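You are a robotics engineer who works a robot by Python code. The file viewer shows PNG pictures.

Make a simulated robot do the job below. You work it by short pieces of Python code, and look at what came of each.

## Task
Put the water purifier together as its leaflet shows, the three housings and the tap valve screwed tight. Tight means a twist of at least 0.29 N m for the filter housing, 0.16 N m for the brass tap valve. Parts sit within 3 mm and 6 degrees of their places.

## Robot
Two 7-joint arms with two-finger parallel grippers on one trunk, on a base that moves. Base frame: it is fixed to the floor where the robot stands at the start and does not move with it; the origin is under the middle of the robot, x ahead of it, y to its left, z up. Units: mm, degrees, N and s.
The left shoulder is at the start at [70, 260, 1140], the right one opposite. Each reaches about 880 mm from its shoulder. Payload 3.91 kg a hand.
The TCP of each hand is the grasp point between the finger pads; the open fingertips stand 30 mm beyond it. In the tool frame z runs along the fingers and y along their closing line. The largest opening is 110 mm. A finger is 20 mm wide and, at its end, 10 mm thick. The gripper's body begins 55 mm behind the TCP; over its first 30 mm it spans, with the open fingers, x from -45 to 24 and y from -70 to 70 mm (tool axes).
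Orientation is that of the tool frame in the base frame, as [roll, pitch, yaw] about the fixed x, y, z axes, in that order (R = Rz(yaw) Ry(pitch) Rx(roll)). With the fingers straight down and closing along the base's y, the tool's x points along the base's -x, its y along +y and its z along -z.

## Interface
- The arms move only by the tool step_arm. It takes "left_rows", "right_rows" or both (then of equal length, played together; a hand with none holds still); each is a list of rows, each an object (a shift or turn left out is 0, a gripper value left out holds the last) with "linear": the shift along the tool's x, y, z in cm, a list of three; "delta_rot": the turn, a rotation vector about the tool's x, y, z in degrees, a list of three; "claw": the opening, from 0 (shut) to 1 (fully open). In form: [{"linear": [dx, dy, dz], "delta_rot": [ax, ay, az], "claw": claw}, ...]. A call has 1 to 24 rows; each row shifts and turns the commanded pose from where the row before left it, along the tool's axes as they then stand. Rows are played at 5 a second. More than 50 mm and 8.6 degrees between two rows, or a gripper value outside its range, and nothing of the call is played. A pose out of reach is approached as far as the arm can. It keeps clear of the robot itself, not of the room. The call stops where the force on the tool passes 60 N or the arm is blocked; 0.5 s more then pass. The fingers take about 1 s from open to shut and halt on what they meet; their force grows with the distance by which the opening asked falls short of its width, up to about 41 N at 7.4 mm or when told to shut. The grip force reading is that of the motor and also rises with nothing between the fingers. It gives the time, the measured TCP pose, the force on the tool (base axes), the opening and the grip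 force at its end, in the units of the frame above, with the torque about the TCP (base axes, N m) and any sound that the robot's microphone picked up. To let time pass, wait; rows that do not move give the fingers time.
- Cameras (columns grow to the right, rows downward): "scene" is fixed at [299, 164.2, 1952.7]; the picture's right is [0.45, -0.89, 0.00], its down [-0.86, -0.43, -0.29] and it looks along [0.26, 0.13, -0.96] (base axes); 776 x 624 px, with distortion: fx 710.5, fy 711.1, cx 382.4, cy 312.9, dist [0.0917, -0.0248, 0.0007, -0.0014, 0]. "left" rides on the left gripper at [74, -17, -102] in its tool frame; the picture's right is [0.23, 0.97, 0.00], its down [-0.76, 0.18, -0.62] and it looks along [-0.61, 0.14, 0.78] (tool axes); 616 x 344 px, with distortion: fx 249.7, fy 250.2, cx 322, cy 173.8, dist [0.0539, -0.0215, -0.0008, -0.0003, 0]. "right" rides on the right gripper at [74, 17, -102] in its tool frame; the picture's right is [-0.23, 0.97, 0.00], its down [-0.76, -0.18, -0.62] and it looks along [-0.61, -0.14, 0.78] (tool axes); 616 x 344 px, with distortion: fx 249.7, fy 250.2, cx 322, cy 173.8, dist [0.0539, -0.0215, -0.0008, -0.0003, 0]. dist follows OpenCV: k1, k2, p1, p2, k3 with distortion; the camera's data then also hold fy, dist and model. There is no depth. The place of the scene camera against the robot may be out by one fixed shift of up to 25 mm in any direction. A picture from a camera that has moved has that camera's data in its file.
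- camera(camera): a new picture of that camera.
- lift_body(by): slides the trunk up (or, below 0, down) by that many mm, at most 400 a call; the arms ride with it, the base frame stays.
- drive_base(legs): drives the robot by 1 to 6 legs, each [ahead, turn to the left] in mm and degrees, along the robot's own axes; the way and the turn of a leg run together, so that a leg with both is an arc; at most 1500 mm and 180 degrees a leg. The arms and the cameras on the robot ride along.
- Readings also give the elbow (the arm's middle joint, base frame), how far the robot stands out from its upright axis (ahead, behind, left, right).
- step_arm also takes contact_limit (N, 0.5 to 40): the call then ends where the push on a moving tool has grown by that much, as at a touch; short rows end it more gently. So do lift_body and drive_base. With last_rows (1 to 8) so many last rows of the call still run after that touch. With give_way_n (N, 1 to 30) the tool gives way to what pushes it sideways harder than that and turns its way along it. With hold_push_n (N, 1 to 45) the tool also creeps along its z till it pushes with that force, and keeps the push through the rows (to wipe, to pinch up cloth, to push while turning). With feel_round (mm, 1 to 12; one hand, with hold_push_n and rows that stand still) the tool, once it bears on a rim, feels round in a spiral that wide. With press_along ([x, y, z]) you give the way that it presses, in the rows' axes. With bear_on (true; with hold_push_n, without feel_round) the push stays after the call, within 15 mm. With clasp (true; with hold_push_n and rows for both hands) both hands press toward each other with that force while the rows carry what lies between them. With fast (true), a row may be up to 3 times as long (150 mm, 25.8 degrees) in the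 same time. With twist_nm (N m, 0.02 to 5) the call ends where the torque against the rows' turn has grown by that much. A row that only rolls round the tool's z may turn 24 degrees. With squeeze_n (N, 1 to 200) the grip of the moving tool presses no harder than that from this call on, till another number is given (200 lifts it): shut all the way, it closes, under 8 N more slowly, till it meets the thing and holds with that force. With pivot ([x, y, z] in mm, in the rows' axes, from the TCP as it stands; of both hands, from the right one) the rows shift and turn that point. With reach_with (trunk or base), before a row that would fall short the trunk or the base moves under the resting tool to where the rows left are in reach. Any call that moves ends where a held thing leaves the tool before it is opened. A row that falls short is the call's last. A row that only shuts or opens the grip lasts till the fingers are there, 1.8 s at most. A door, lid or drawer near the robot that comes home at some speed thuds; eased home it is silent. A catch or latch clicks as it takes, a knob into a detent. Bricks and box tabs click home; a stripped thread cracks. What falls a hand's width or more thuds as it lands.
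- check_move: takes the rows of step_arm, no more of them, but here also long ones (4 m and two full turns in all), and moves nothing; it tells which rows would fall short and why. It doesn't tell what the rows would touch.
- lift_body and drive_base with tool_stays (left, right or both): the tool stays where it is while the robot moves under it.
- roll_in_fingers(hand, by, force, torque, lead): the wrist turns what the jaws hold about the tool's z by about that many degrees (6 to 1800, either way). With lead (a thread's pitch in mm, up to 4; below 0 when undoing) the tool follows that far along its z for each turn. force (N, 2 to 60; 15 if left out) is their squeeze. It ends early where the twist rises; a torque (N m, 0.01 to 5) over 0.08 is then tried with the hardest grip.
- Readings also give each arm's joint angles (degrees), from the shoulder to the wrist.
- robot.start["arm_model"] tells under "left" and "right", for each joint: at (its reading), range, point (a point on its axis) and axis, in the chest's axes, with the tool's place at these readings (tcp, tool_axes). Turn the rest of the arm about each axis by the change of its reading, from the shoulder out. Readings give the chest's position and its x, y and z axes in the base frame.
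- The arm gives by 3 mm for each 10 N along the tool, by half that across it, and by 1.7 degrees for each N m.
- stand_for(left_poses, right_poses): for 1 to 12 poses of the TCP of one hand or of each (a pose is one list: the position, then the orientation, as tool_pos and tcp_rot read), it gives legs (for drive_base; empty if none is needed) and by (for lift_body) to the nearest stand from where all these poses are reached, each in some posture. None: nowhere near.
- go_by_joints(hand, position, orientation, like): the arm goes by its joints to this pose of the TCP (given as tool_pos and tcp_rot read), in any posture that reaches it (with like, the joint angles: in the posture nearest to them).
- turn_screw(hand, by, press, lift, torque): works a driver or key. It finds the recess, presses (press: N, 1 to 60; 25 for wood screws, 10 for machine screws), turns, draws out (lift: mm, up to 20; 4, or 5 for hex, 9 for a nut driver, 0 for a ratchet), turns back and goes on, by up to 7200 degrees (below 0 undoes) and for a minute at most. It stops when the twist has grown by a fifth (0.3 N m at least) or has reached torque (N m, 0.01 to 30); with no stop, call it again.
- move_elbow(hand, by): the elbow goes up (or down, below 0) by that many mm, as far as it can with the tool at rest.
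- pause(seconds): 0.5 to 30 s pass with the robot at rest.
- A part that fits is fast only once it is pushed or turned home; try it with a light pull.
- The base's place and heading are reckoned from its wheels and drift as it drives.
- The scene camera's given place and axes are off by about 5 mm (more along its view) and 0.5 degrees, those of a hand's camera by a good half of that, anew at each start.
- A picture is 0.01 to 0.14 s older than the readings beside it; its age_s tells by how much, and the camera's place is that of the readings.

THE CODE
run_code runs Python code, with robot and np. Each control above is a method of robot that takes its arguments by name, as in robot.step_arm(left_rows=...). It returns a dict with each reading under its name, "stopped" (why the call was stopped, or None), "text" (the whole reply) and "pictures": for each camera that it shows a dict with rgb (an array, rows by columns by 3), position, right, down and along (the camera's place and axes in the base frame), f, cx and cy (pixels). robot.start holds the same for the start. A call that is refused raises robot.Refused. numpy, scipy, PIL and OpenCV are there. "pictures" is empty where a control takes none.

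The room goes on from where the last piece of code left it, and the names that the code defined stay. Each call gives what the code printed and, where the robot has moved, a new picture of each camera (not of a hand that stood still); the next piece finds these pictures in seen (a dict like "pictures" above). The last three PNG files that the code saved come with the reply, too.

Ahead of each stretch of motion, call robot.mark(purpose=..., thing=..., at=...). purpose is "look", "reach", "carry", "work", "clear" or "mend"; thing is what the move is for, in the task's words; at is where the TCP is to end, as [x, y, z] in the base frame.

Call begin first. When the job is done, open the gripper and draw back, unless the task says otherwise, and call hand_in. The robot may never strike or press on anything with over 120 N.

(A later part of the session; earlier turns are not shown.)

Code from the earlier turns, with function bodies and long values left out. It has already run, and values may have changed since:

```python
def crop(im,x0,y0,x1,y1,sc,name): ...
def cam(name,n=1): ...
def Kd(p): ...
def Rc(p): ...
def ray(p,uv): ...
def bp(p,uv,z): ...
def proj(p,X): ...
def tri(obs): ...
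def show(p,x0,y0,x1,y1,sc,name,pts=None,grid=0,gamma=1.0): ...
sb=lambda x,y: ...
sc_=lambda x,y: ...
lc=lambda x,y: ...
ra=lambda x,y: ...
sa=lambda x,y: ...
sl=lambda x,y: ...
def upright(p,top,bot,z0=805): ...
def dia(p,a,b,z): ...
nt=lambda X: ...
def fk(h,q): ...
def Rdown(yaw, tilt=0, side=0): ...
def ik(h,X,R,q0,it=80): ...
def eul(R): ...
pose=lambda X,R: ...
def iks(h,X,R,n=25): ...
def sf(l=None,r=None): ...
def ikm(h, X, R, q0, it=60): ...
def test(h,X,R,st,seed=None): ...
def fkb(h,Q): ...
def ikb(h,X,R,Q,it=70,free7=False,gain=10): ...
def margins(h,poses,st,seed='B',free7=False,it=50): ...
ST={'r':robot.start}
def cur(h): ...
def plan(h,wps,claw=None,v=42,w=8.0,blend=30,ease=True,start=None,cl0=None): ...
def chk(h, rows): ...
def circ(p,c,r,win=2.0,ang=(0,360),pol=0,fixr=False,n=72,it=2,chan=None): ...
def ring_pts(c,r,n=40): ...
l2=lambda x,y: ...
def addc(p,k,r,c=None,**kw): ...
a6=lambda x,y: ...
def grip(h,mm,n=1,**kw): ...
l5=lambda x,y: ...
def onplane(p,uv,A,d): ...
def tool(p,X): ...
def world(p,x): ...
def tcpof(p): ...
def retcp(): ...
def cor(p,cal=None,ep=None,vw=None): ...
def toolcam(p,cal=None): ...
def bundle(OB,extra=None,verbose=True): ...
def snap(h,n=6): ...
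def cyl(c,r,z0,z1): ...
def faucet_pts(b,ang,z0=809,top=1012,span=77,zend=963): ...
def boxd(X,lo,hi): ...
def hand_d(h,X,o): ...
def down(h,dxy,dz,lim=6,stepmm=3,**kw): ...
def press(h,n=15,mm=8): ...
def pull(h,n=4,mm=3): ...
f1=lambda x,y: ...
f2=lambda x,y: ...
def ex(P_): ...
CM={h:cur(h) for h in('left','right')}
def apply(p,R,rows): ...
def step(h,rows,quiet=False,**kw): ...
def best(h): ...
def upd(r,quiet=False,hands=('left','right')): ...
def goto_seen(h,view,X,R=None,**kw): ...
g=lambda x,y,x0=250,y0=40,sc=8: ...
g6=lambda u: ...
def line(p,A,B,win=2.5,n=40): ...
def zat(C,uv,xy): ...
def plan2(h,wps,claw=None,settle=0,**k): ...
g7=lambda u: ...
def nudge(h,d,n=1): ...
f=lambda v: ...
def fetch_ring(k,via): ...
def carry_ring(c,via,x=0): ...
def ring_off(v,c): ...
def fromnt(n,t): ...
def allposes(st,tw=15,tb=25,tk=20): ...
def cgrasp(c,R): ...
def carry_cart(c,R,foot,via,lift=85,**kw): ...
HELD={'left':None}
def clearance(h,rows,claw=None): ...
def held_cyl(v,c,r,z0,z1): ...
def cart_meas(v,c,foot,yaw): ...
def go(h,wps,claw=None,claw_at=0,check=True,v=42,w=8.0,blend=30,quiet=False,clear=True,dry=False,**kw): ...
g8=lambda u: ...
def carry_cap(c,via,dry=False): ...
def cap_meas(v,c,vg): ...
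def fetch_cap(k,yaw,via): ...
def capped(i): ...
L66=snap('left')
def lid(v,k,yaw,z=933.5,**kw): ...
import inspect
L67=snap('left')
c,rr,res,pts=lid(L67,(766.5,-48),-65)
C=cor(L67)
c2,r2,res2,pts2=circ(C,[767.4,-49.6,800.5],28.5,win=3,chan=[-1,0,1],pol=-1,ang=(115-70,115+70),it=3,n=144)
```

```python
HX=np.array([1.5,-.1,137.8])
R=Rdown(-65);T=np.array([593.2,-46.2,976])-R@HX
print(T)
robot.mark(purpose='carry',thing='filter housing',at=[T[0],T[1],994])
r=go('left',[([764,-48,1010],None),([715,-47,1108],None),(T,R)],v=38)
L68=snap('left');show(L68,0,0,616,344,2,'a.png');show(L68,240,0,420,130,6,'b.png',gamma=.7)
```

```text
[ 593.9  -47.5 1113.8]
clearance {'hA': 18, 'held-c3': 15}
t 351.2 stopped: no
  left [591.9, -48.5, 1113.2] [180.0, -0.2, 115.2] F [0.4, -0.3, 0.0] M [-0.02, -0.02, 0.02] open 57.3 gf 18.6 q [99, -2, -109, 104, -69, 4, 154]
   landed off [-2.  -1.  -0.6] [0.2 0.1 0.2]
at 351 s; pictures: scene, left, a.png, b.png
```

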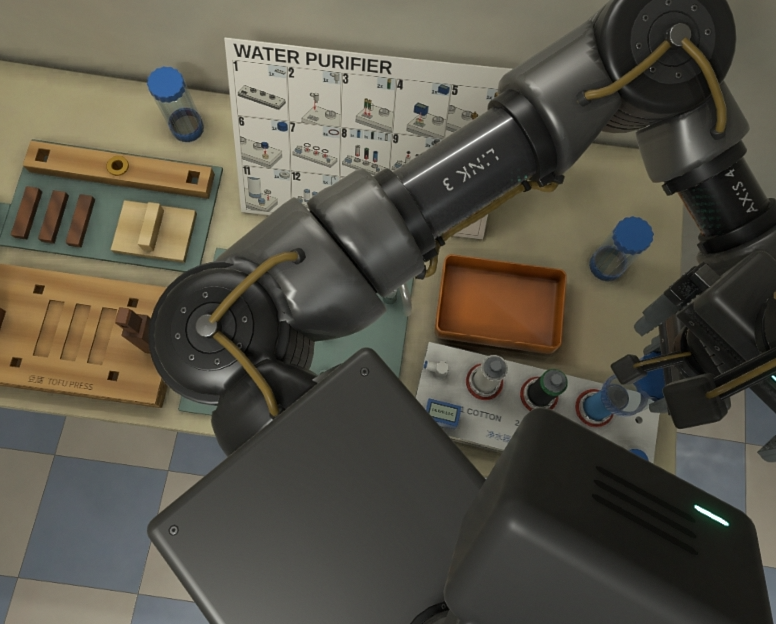

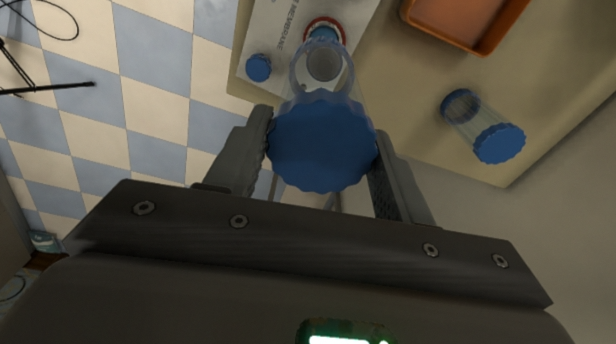

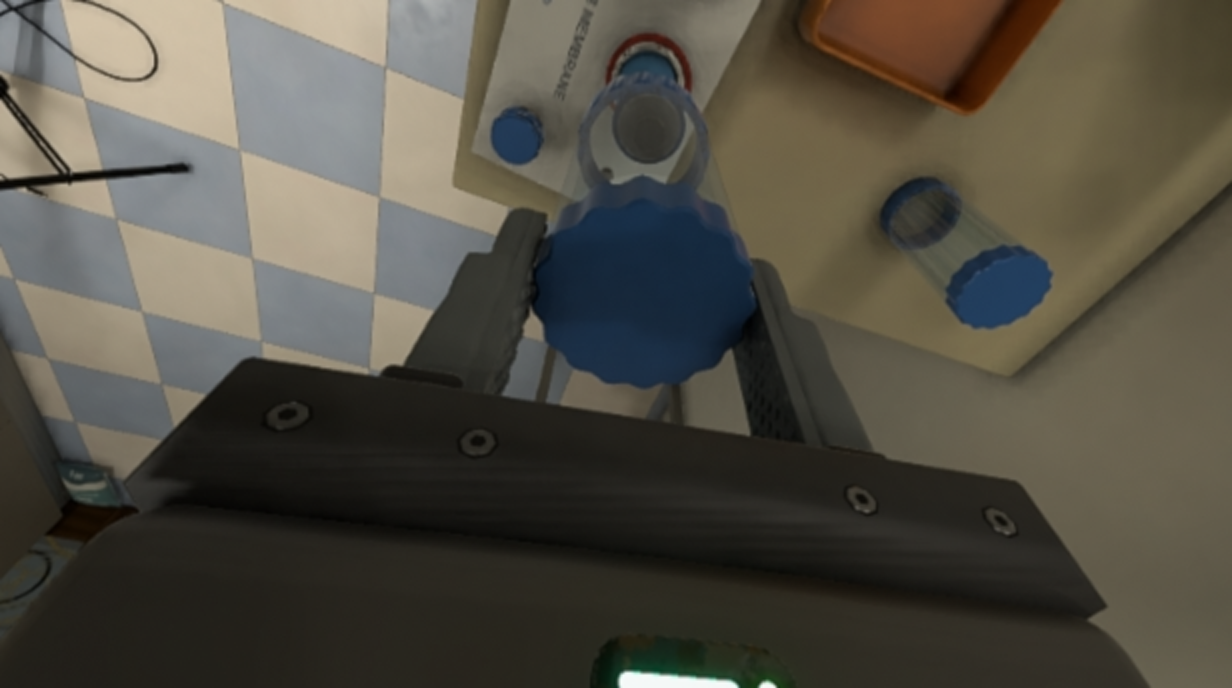

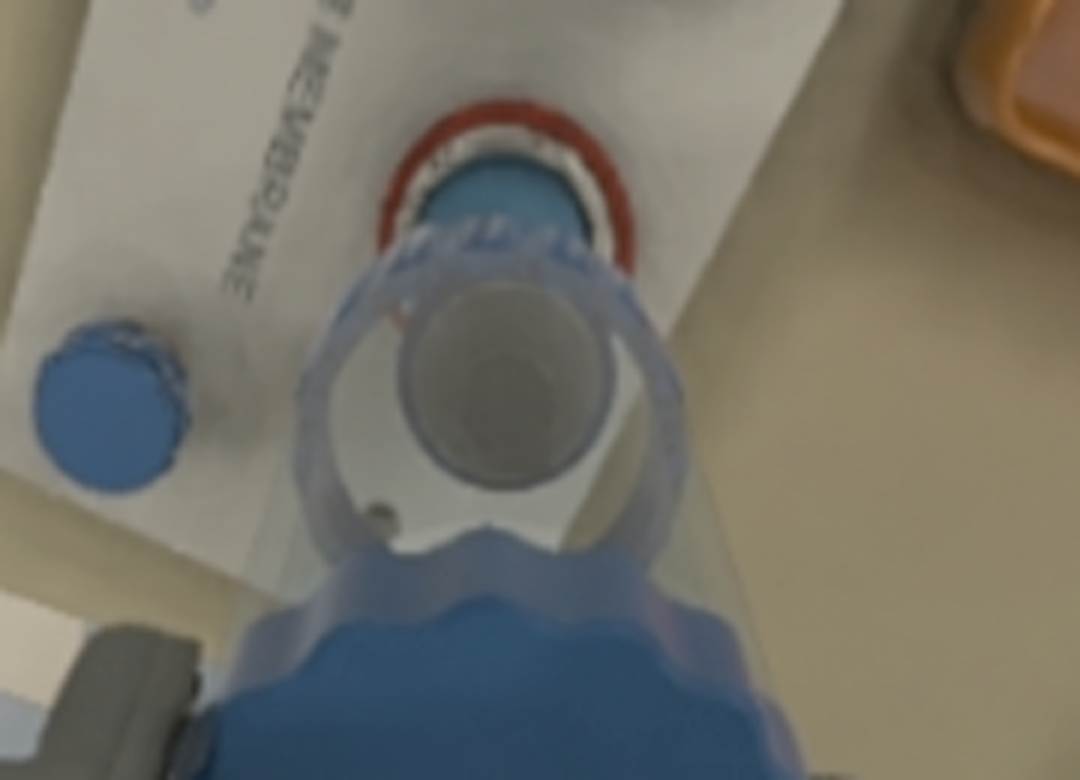

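```python
def hmeas(v,k,yaw,zc=951):
    C=cor(v);out={}
    c,rr,res,p1=circ(C,[k[0],k[1],841.5],30.5,win=4,chan=[-1,1,0],pol=1,ang=(yaw+180-95,yaw+180+95),it=3,n=144);print('ring',c,rr,res);out['ring']=c
    X=world(v,[1.5,0,137.8-16])
    c2,r2,res2,p2=circ(C,X,24,win=3,chan=[-1,0,1],pol=1,ang=[(yaw+180-140,yaw+180-50),(yaw+180+50,yaw+180+140)],it=3,n=144);print('foot inner',c2,r2,res2,tool(v,c2));out['foot']=c2
    c3,r3,res3,p3=circ(C,X,29,win=2.5,chan=[-1,0,1],pol=-1,ang=[(yaw+180-140,yaw+180-50),(yaw+180+50,yaw+180+140)],it=3,n=144);print('foot outer',c3,r3,res3,tool(v,c3))
    out['pts']=np.r_[p1,p2,p3]
    return out
m=hmeas(L68,(593,-46.3),-65)
c,rr,res,pts=lid(L68,world(L68,[1.5,0,4.8]),-65,z=world(L68,[1.5,0,4.8])[2]);print(tool(L68,c),rr)
show(L68,270,10,380,110,9,'b.png',gamma=.7,pts=m['pts'])
```

```text
ring [594.  -46.4 841.5] 29.100571047681864 0.14994894149669236
foot inner [586.7 -42.6 991.6] 22.87977700859595 0.19599620765656312 [  7.4  -1.5 121.8]
foot outer [589.6 -46.2 991.6] 29.12988571781641 0.22118733502509613 [  3.   -0.4 121.8]
[ 1.3 -0.   4.8] 27.875357994616547
at 351 s; pictures: b.png
```

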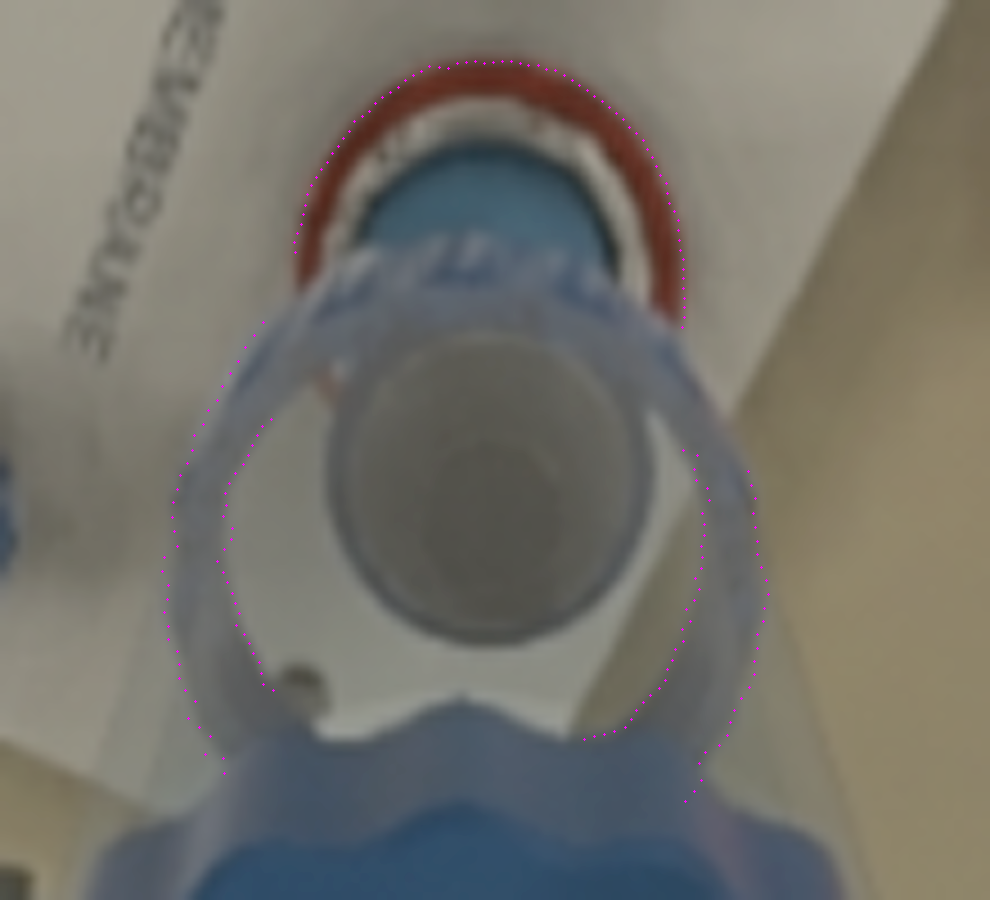

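```python
F=world(L68,HX);d=np.array([593.6,-46.4])-F[:2];print(F,d)
r=down('left',d*.85,111,lim=5,stepmm=8)
L69=snap('left');m=hmeas(L69,(593,-46.3),-65);print(world(L69,HX))
show(L69,270,10,380,110,9,'b.png',gamma=.7,pts=m['pts'])
```

```text
[590.5 -47.3 975.6] [3.1 0.9]
t 356.2 stopped: no
  left [596.0, -48.0, 1003.5] [180.0, -0.2, 115.2] F [0.2, 0.0, -1.1] M [0.04, -0.06, 0.01] open 57.3 gf 19.2 q [87, -4, -118, 94, -63, -5, 146]
   landed off [ 0.1 -0.9  1.4] [0.1 0.1 0.1]
ring [594.9 -48.  841.5] 30.187319589448386 0.10430123278639769
foot inner [592.6 -45.3 881.8] 24.37055750756736 0.46036571436098583 [  4.1  -1.9 121.8]
foot outer [594.7 -46.  881.8] 29.376757916070765 0.2825651240928728 [  2.7  -0.3 121.8]
[595.4 -46.9 865.8]
at 356 s; pictures: scene, left, b.png
```

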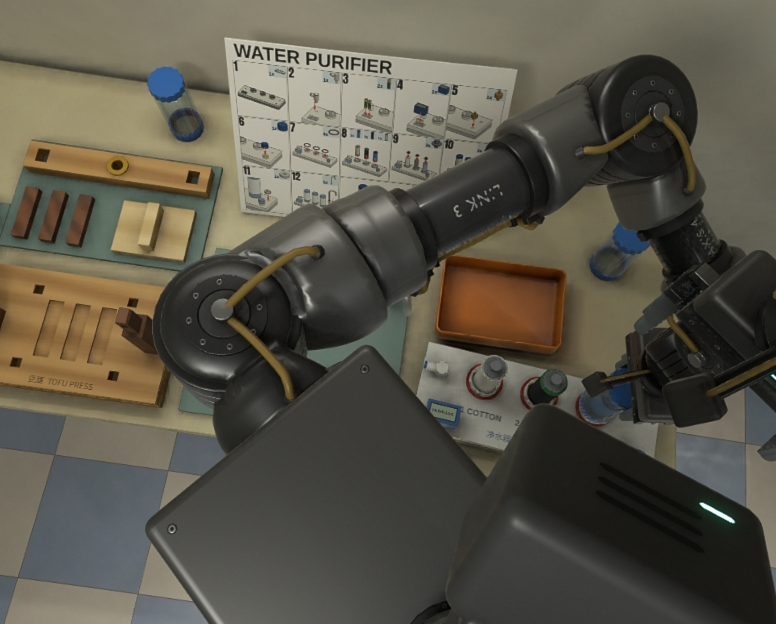

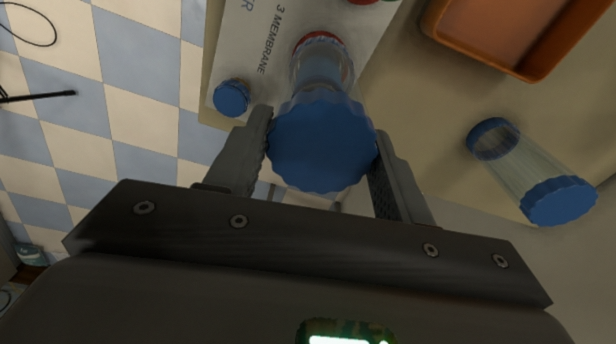

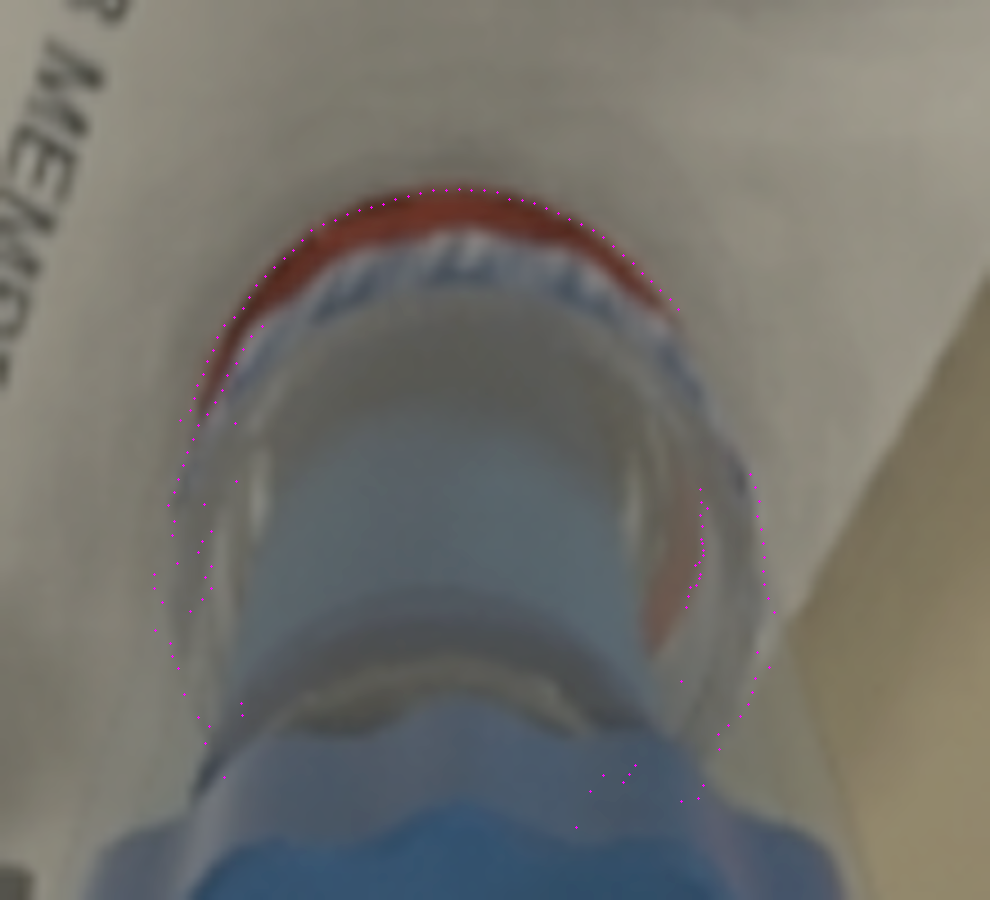

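```python
c,rr,res,p1=circ(cor(L69),[594,-46.5,841.5],29.1,win=3,chan=[-1,1,0],pol=1,ang=(115-60,115+75),it=3,n=144,fixr=True);print(c,res)
r=down('left',np.array([-1.7,.2]),22,lim=5,stepmm=2)
L70=snap('left');print(world(L70,HX))
show(L70,270,10,380,110,9,'b.png',gamma=.7)
```

```text
[594.2 -47.  841.5] 0.09980009739657092
t 358.1 stopped: stopped in row 7 (left hand): the force on the tool changed by as much as was asked; the commanded pose now lies on the row's line, as far along as the tool got
  left [594.1, -46.0, 996.9] [-179.9, -0.2, 115.2] F [-0.6, 0.2, 0.2] M [0.01, 0.0, -0.01] open 57.3 gf 19.3 q [86, -4, -118, 93, -63, -6, 146]
[593.1 -44.9 858.2]
at 358 s; pictures: scene, left, b.png
```

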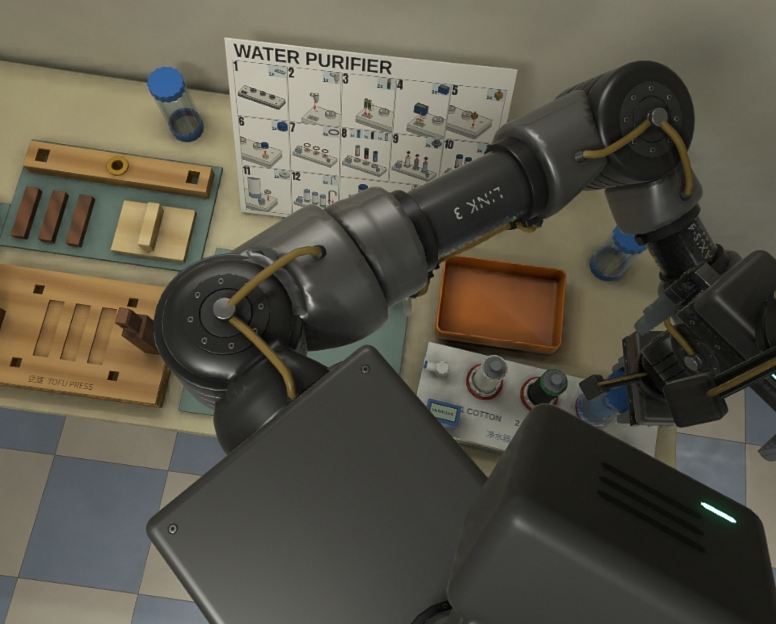

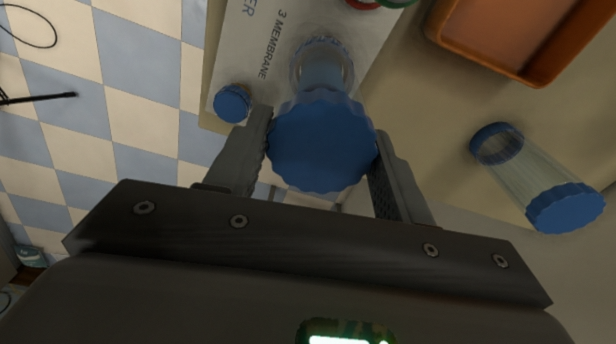

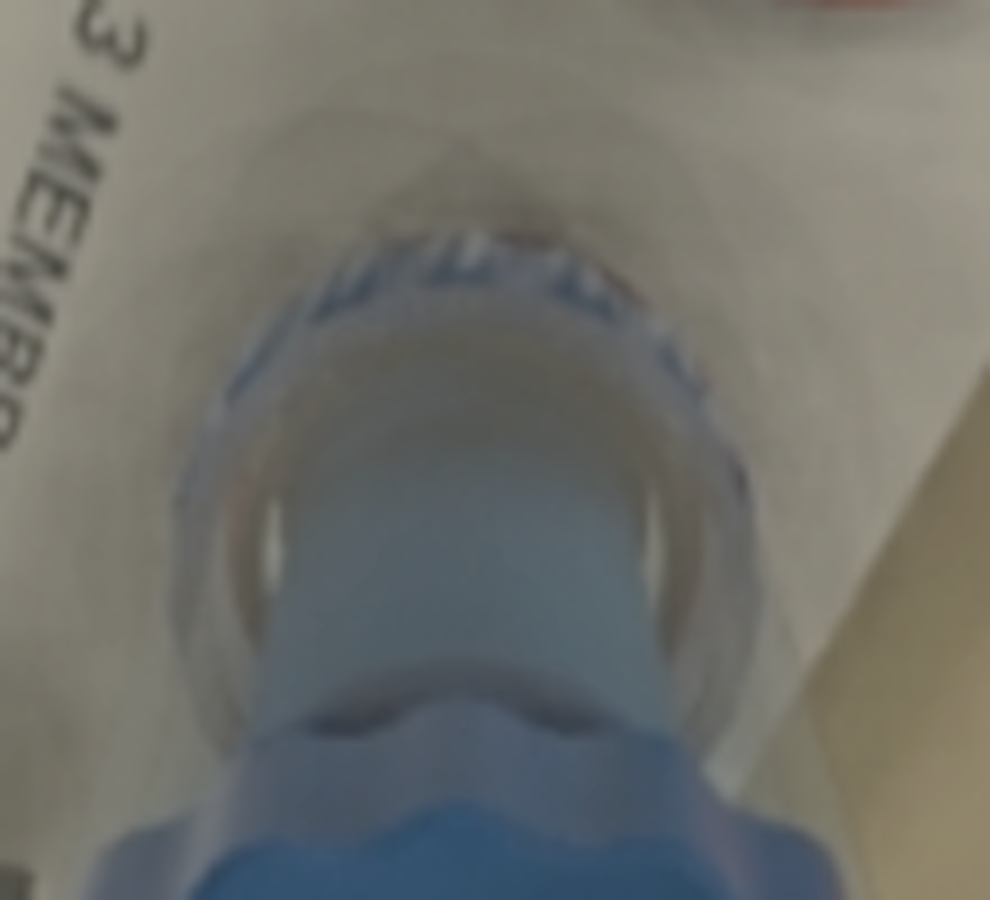

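```python
import cv2
def ortho(v,c,z,half=60,res=.4):
    xs=np.arange(-half,half,res);X,Y=np.meshgrid(c[0]+xs,c[1]+xs)
    uv=proj(cor(v),np.c_[X.ravel(),Y.ravel(),np.full(X.size,z)]).astype(np.float32).reshape(len(xs),len(xs),2)
    return cv2.remap(v['rgb'].astype(np.float32),uv[...,0],uv[...,1],cv2.INTER_CUBIC)
def rel(v1,v2,c,z=839.2,half=22,res=.25,m=24):
    a=ortho(v1,c,z,half,res).mean(2);b=ortho(v2,c,z,half,res).mean(2)
    s=cv2.matchTemplate(b,a[m:-m,m:-m],cv2.TM_CCOEFF_NORMED);j,i=np.unravel_index(s.argmax(),s.shape)
    return np.array([i-m,j-m])*res,s.max()
X=bp(cor(L70),(273,45),839.2) if True else None
print(X)
for vv in (L68,L69): print(rel(vv,L70,X[:2]))
print(L68['tcp'],L69['tcp'],L70['tcp'],L70['tcp_r'])
F=world(L70,HX)
pts=np.r_[proj(cor(L70),ring_pts([F[0],F[1],841.5],29.1,72)),proj(cor(L70),ring_pts([593.5,-46.5,841.5],29.1,36))]
show(L70,290,25,355,60,14,'b.png',gamma=.7,pts=pts)
```

```text
[546.  -58.3 839.2]
(array([1., 0.]), np.float32(0.94120497))
(array([1., 1.]), np.float32(0.9863531))
[ 591.4  -49.1 1113.4] [ 596.3  -48.6 1003.6] [594.2 -46.6 996. ] [594.1 -46.  996.9]
at 358 s; pictures: b.png
```

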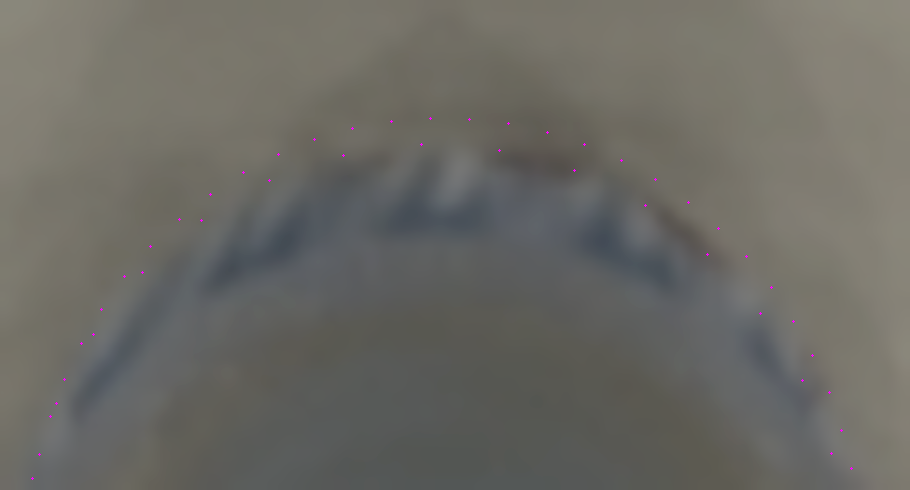

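```python
r=down('left',np.array([1.1,-1.5]),15,lim=6,stepmm=1.5)
L71=snap('left');print(world(L71,HX),rel(L69,L71,X[:2]))
show(L71,270,10,380,110,9,'b.png',gamma=.7)
```

```text
t 359.3 stopped: stopped in row 3 (left hand): the force on the tool changed by as much as was asked; the commanded pose now lies on the row's line, as far along as the tool got
  left [596.2, -48.0, 995.8] [-180.0, -0.4, 115.4] F [-0.5, 0.7, -0.8] M [-0.02, 0.0, -0.03] open 57.3 gf 18.3 q [86, -4, -118, 93, -63, -5, 145]
[594.3 -45.3 858.8] (array([1.2, 2. ]), np.float32(0.98404306))
at 359 s; pictures: scene, b.png
```

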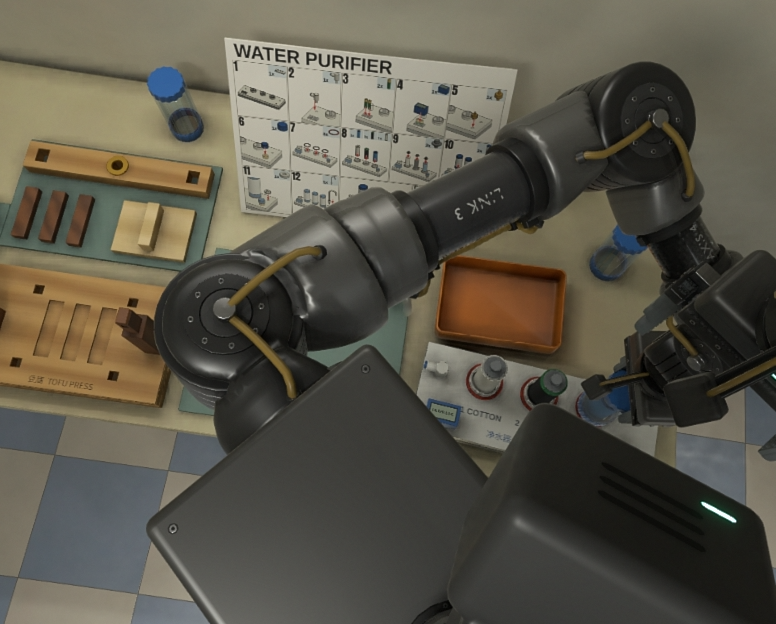

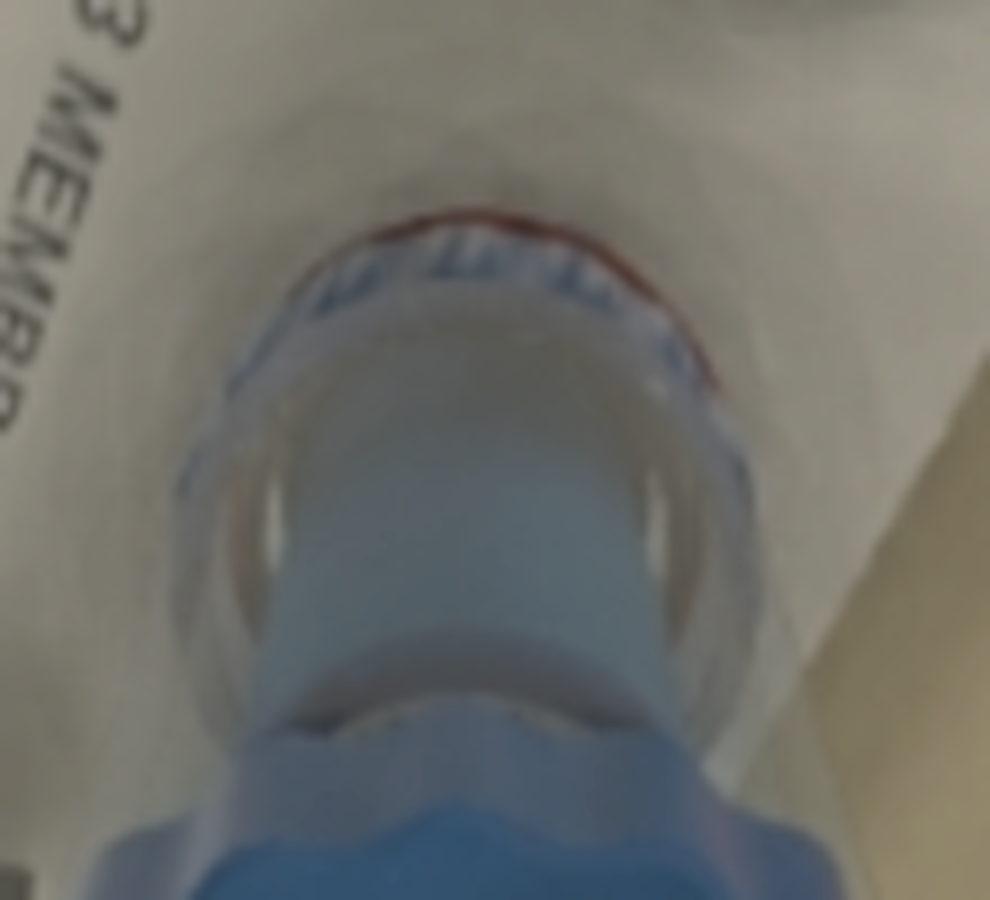

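```python
robot.mark(purpose='work',thing='filter housing',at=[595,-47.5,990])
r=step('left',[{'claw':0},{},{}],hold_push_n=8,feel_round=3,squeeze_n=38)
L72=snap('left');print(world(L72,HX),rel(L69,L72,X[:2]))
show(L72,270,10,380,110,9,'b.png',gamma=.7)
```

```text
t 367.3 stopped: stopped in row 3 (left hand): it sank and bears again, or is held from two sides; the commanded pose is now the measured one
  left [592.9, -46.4, 989.9] [179.9, -0.3, 114.8] F [0.0, -1.1, -3.0] M [0.0, -0.05, 0.0] open 56.9 gf 39.2 q [84, -4, -117, 93, -64, -7, 144]
  > the left tool went since the first touch: [-2.5, 1.7, 0.0]
[591.9 -44.1 852.4] (array([-1.2,  3.2]), np.float32(0.98675627))
at 367 s; pictures: scene, left, b.png
```

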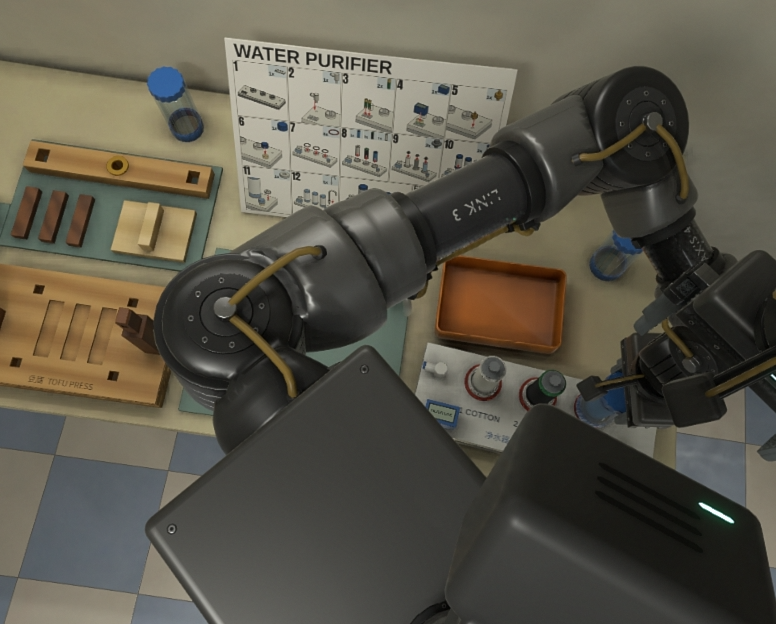

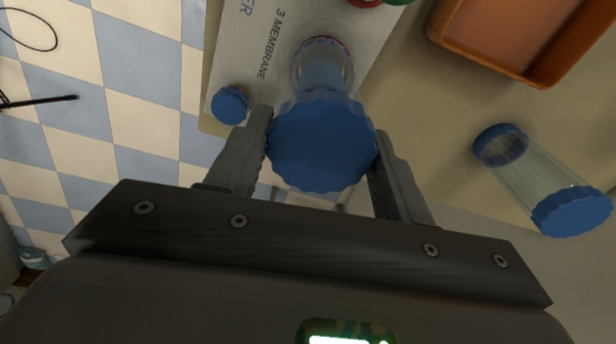

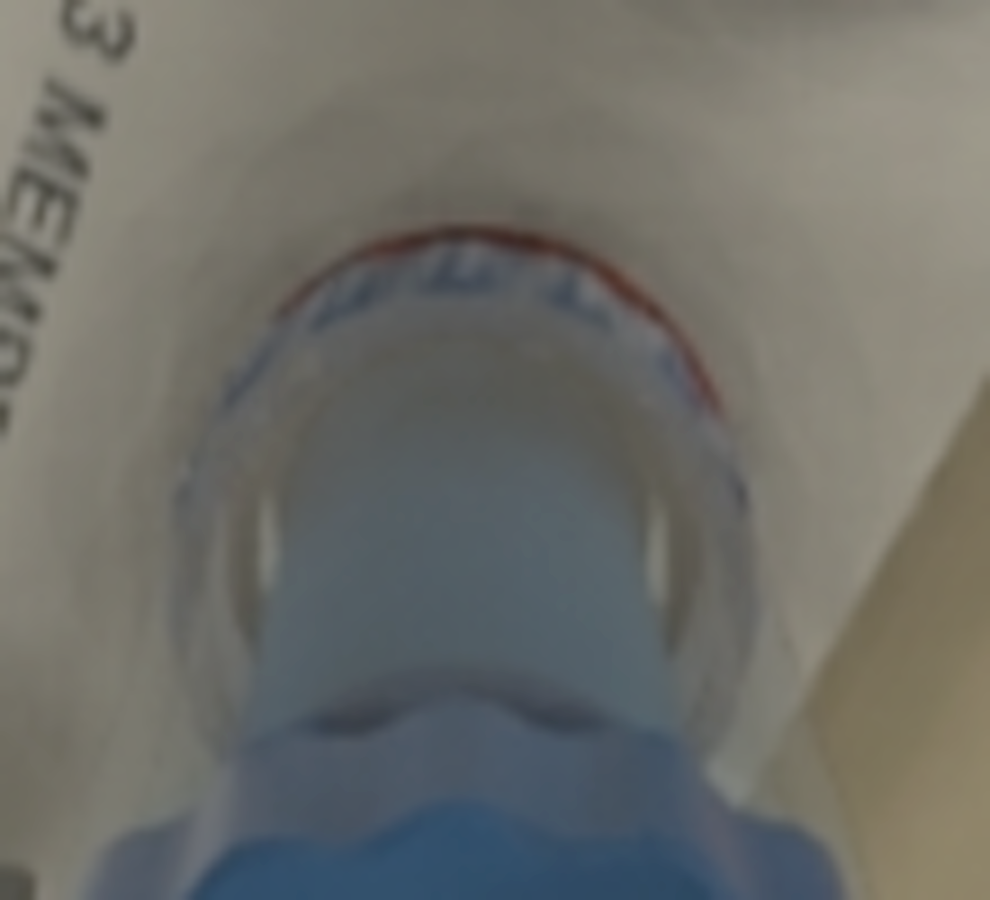

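```python
rows=[{'delta_rot':[0,0,24]}]*12
print(chk('left',rows))
z0=L72['tcp'][2]
r=step('left',rows,hold_push_n=4,twist_nm=.15,pivot=[1.2,0,0])
L73=snap('left');print(L73['tcp'],z0)
show(L73,0,0,616,344,2,'a.png')
```

```text
every row is in reach
t 370.4 stopped: no
  left [594.5, -42.3, 989.9] [179.9, 0.1, -173.1] F [-1.2, 3.9, 2.6] M [-0.09, 0.01, 0.07] open 56.9 gf 39.9 q [101, -18, -148, 97, -28, 4, -128]
[593.8 -42.9 989.9] 990.2061363435395
at 370 s; pictures: scene, left, a.png
```

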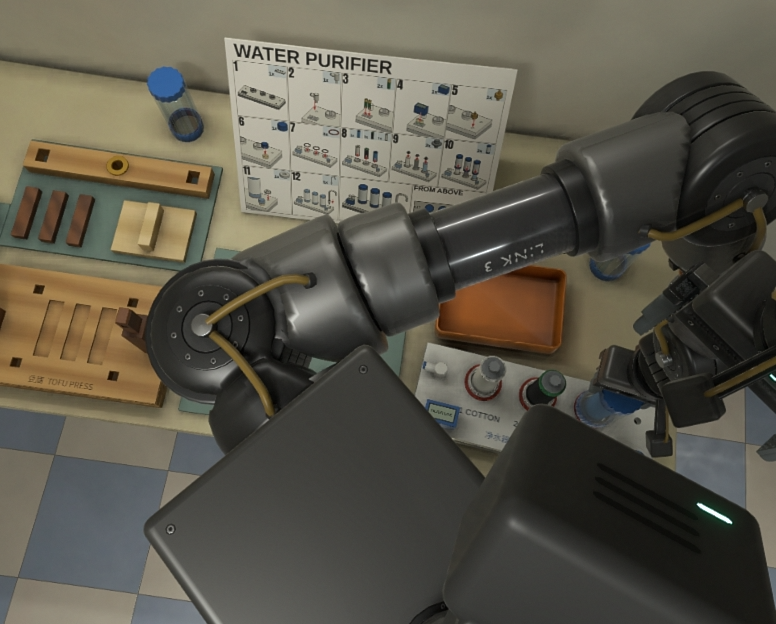

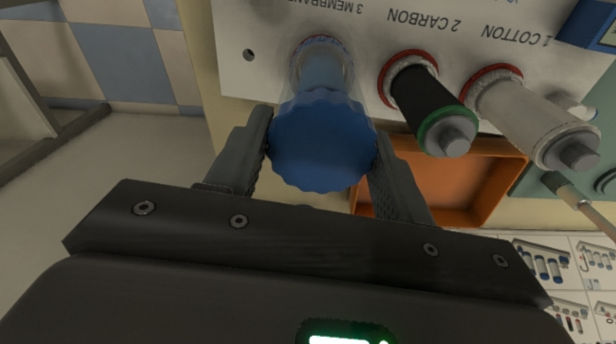

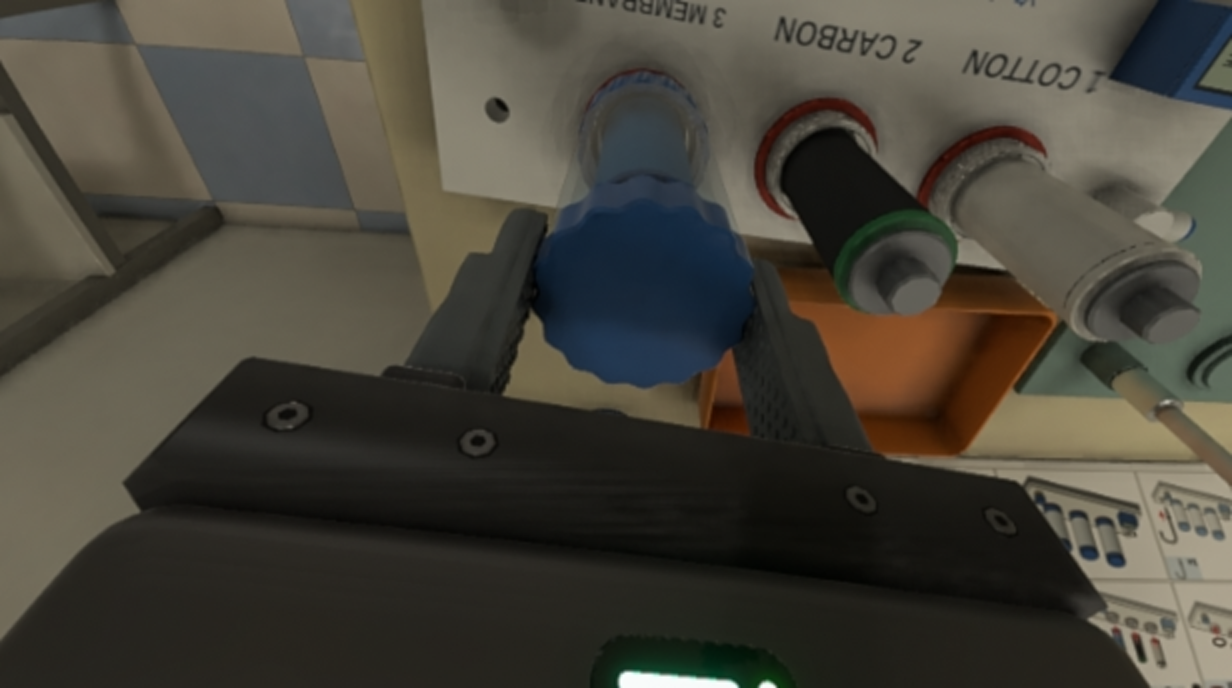

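```python
C=cor(L73)
for k,a in (((575.2,38.2),(120,300)),((557.5,122),(120,250))):
    c,rr,res,p1=circ(C,[k[0]-1,k[1]+1,841.5],29.1,win=4,chan=[-1,1,0],pol=1,ang=a,it=3,n=144,fixr=True);print('ring',c,rr,res)
c,rr,res,p2=circ(C,bp(C,(249,55),839.2),5.4,win=2.5,pol=1,it=3);print('hole',c,rr,res)
c,rr,res,p3=circ(C,[593,-45,841.5],29.1,win=3,chan=[-1,1,0],pol=1,ang=(187-60,187+40),it=3,n=144,fixr=True);print('ring3',c,res)
print(world(L73,HX),world(L73,[1.4,0,4.8]))
show(L73,270,10,380,110,9,'b.png',gamma=.7,pts=p3)
print(ST['r']['text'])
```

```text
ring [574.7  40.6 841.5] 29.1 0.19327660390468537
ring [557.9 125.2 841.5] 29.1 0.10300020738140425
hole [ 605.  -111.1  839.2] 5.341356915206201 0.08615568689056996
ring3 [591.6 -43.  841.5] 0.16851819498483422
[592.5 -43.  852.1] [592.4 -43.1 985.1]
time_s: 370.4
left_tool_pos: [594.5, -42.3, 989.9]
left_tcp_rot: [179.9, 0.1, -173.1]
left_wrist_force: [-1.2, 3.9, 2.6]
left_moment: [-0.09, 0.01, 0.07]
left_opening: 56.9
left_gripper_force: 39.9
left_joint angles: [101.0, -18.1, -147.9, 97.0, -28.4, 4.3, -127.5]
left_elbow: [638.3, 71.3, 1458.3]
right_tool_pos: [489.6, 3.6, 1442.4]
right_tcp_rot: [179.9, -0.1, 155.9]
right_wrist_force: [0.1, -0.5, -0.2]
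right_moment: [-0.03, -0.03, 0.01]
right_opening: 110.1
right_gripper_force: 0.0
right_joint angles: [133.3, 1.8, -76.4, 111.4, -84.1, 45.3, -152.2]
right_elbow: [414.2, -232.2, 1679.4]
left joints allow a turn about the tool's z of: [40.0, -320.0]
trunk travel left (down, up): [-925.0, 15.0]
robot x, y, heading: [195.4, 124.6, -23.6]
stands out: [491.0, 284.0, 332.0, 323.0]
chest position: [195.8, 126.4, 1415.3]
chest axes: [[0.915, -0.4035, 0.0004], [0.4035, 0.915, -0.0003], [-0.0003, 0.0005, 1.0]]
at 370 s; pictures: b.png
```

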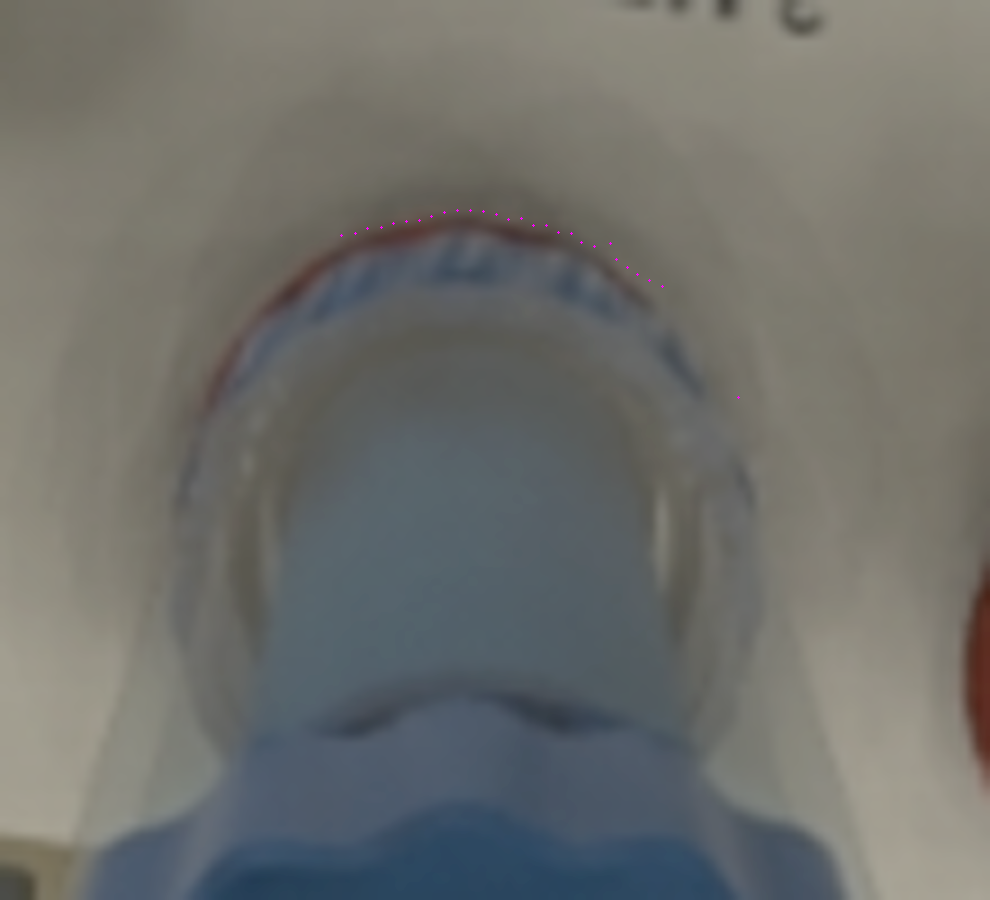

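```python
r=robot.roll_in_fingers(hand='left',by=360,force=15,torque=.36,lead=3)
upd(r,hands=('left',));CM['left']=cur('left')
L74=snap('left');print(L74['tcp'])
yaw=ST['r']['left_tcp_rot'][2]-180
def lidz(v,k,yaw,z0):
    # height of the lid's top from its apparent size (mean flute radius 28.0)
    z=z0
    for i in range(4):
        c,rr,res,pts=lid(v,k,yaw,z=z);k=c[:2];cz=cor(v)['position'][2];z=cz-(cz-z)*28.0/rr
    return c,rr,z,pts
c,rr,z,pts=lidz(L74,(592,-43.3),yaw,983);print(c,rr,z,tool(L74,[c[0],c[1],z]))
c_,rr,z_,_=lidz(L73,(592,-43.3),6.9,985);print('before',c_,rr,z_)
show(L74,160,0,480,220,3.5,'a.png',pts=pts,gamma=.8)
```

```text
t 396.6 stopped: no
  left [592.8, -43.1, 986.8] [-179.8, 0.3, -173.5] F [-0.3, -0.5, -0.9] M [0.0, 0.01, -0.02] open 72.5 gf 0.0 q [92, -8, -130, 96, -49, -2, -137]
  > fingers rolled: 360.0
  > strokes: 3
[592.  -44.  986.1]
[592.7 -43.6 982.1] 27.89701647671402 981.7536358456521 [-0.7  0.4  4.3]
before [593.7 -42.3 983.6] 27.93872544753945 983.3306244503447
at 397 s; pictures: scene, left, a.png
```

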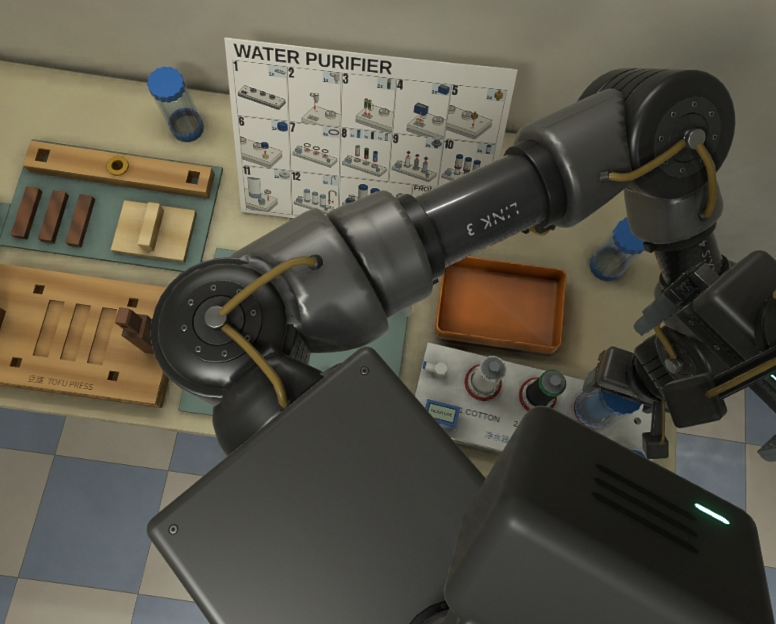

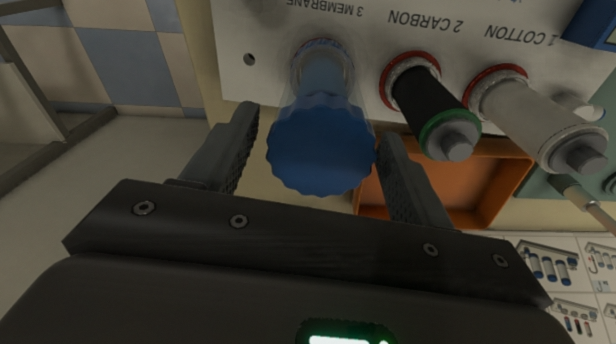

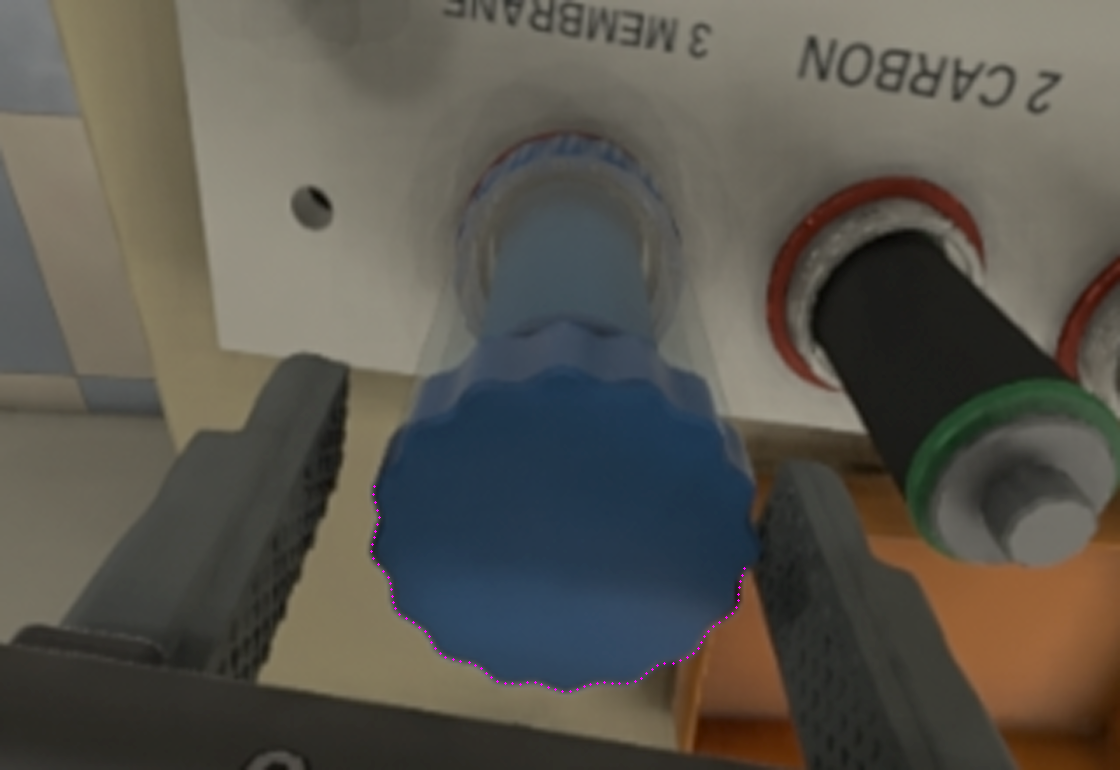

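```python
r=robot.roll_in_fingers(hand='left',by=1100,force=15,torque=.40,lead=3)
upd(r,hands=('left',));CM['left']=cur('left')
L75=snap('left');print(L75['tcp'])
yaw=ST['r']['left_tcp_rot'][2]-180
c,rr,z,pts=lidz(L75,(592,-43.3),yaw,977);print(c,rr,z,tool(L75,[c[0],c[1],z]))
show(L75,160,0,480,220,3.5,'a.png',pts=pts,gamma=.8)
```

```text
t 440.0 stopped: the twist at the wrist rose to the torque asked for
  left [591.0, -42.8, 980.8] [-180.0, -0.7, -30.9] F [-1.0, -0.1, -0.3] M [-0.02, 0.03, 0.02] open 73.1 gf 0.0 q [73, 1, -100, 90, -79, -18, -8]
  > fingers rolled: 433.0
  > strokes: 5
  > stopped: the twist at the wrist rose to the torque asked for
[590.9 -44.3 980.6]
[588.1 -42.9 977.1] 27.993969931090614 977.1227976703232 [-3.2  0.3  3.4]
at 440 s; pictures: scene, left, a.png
```

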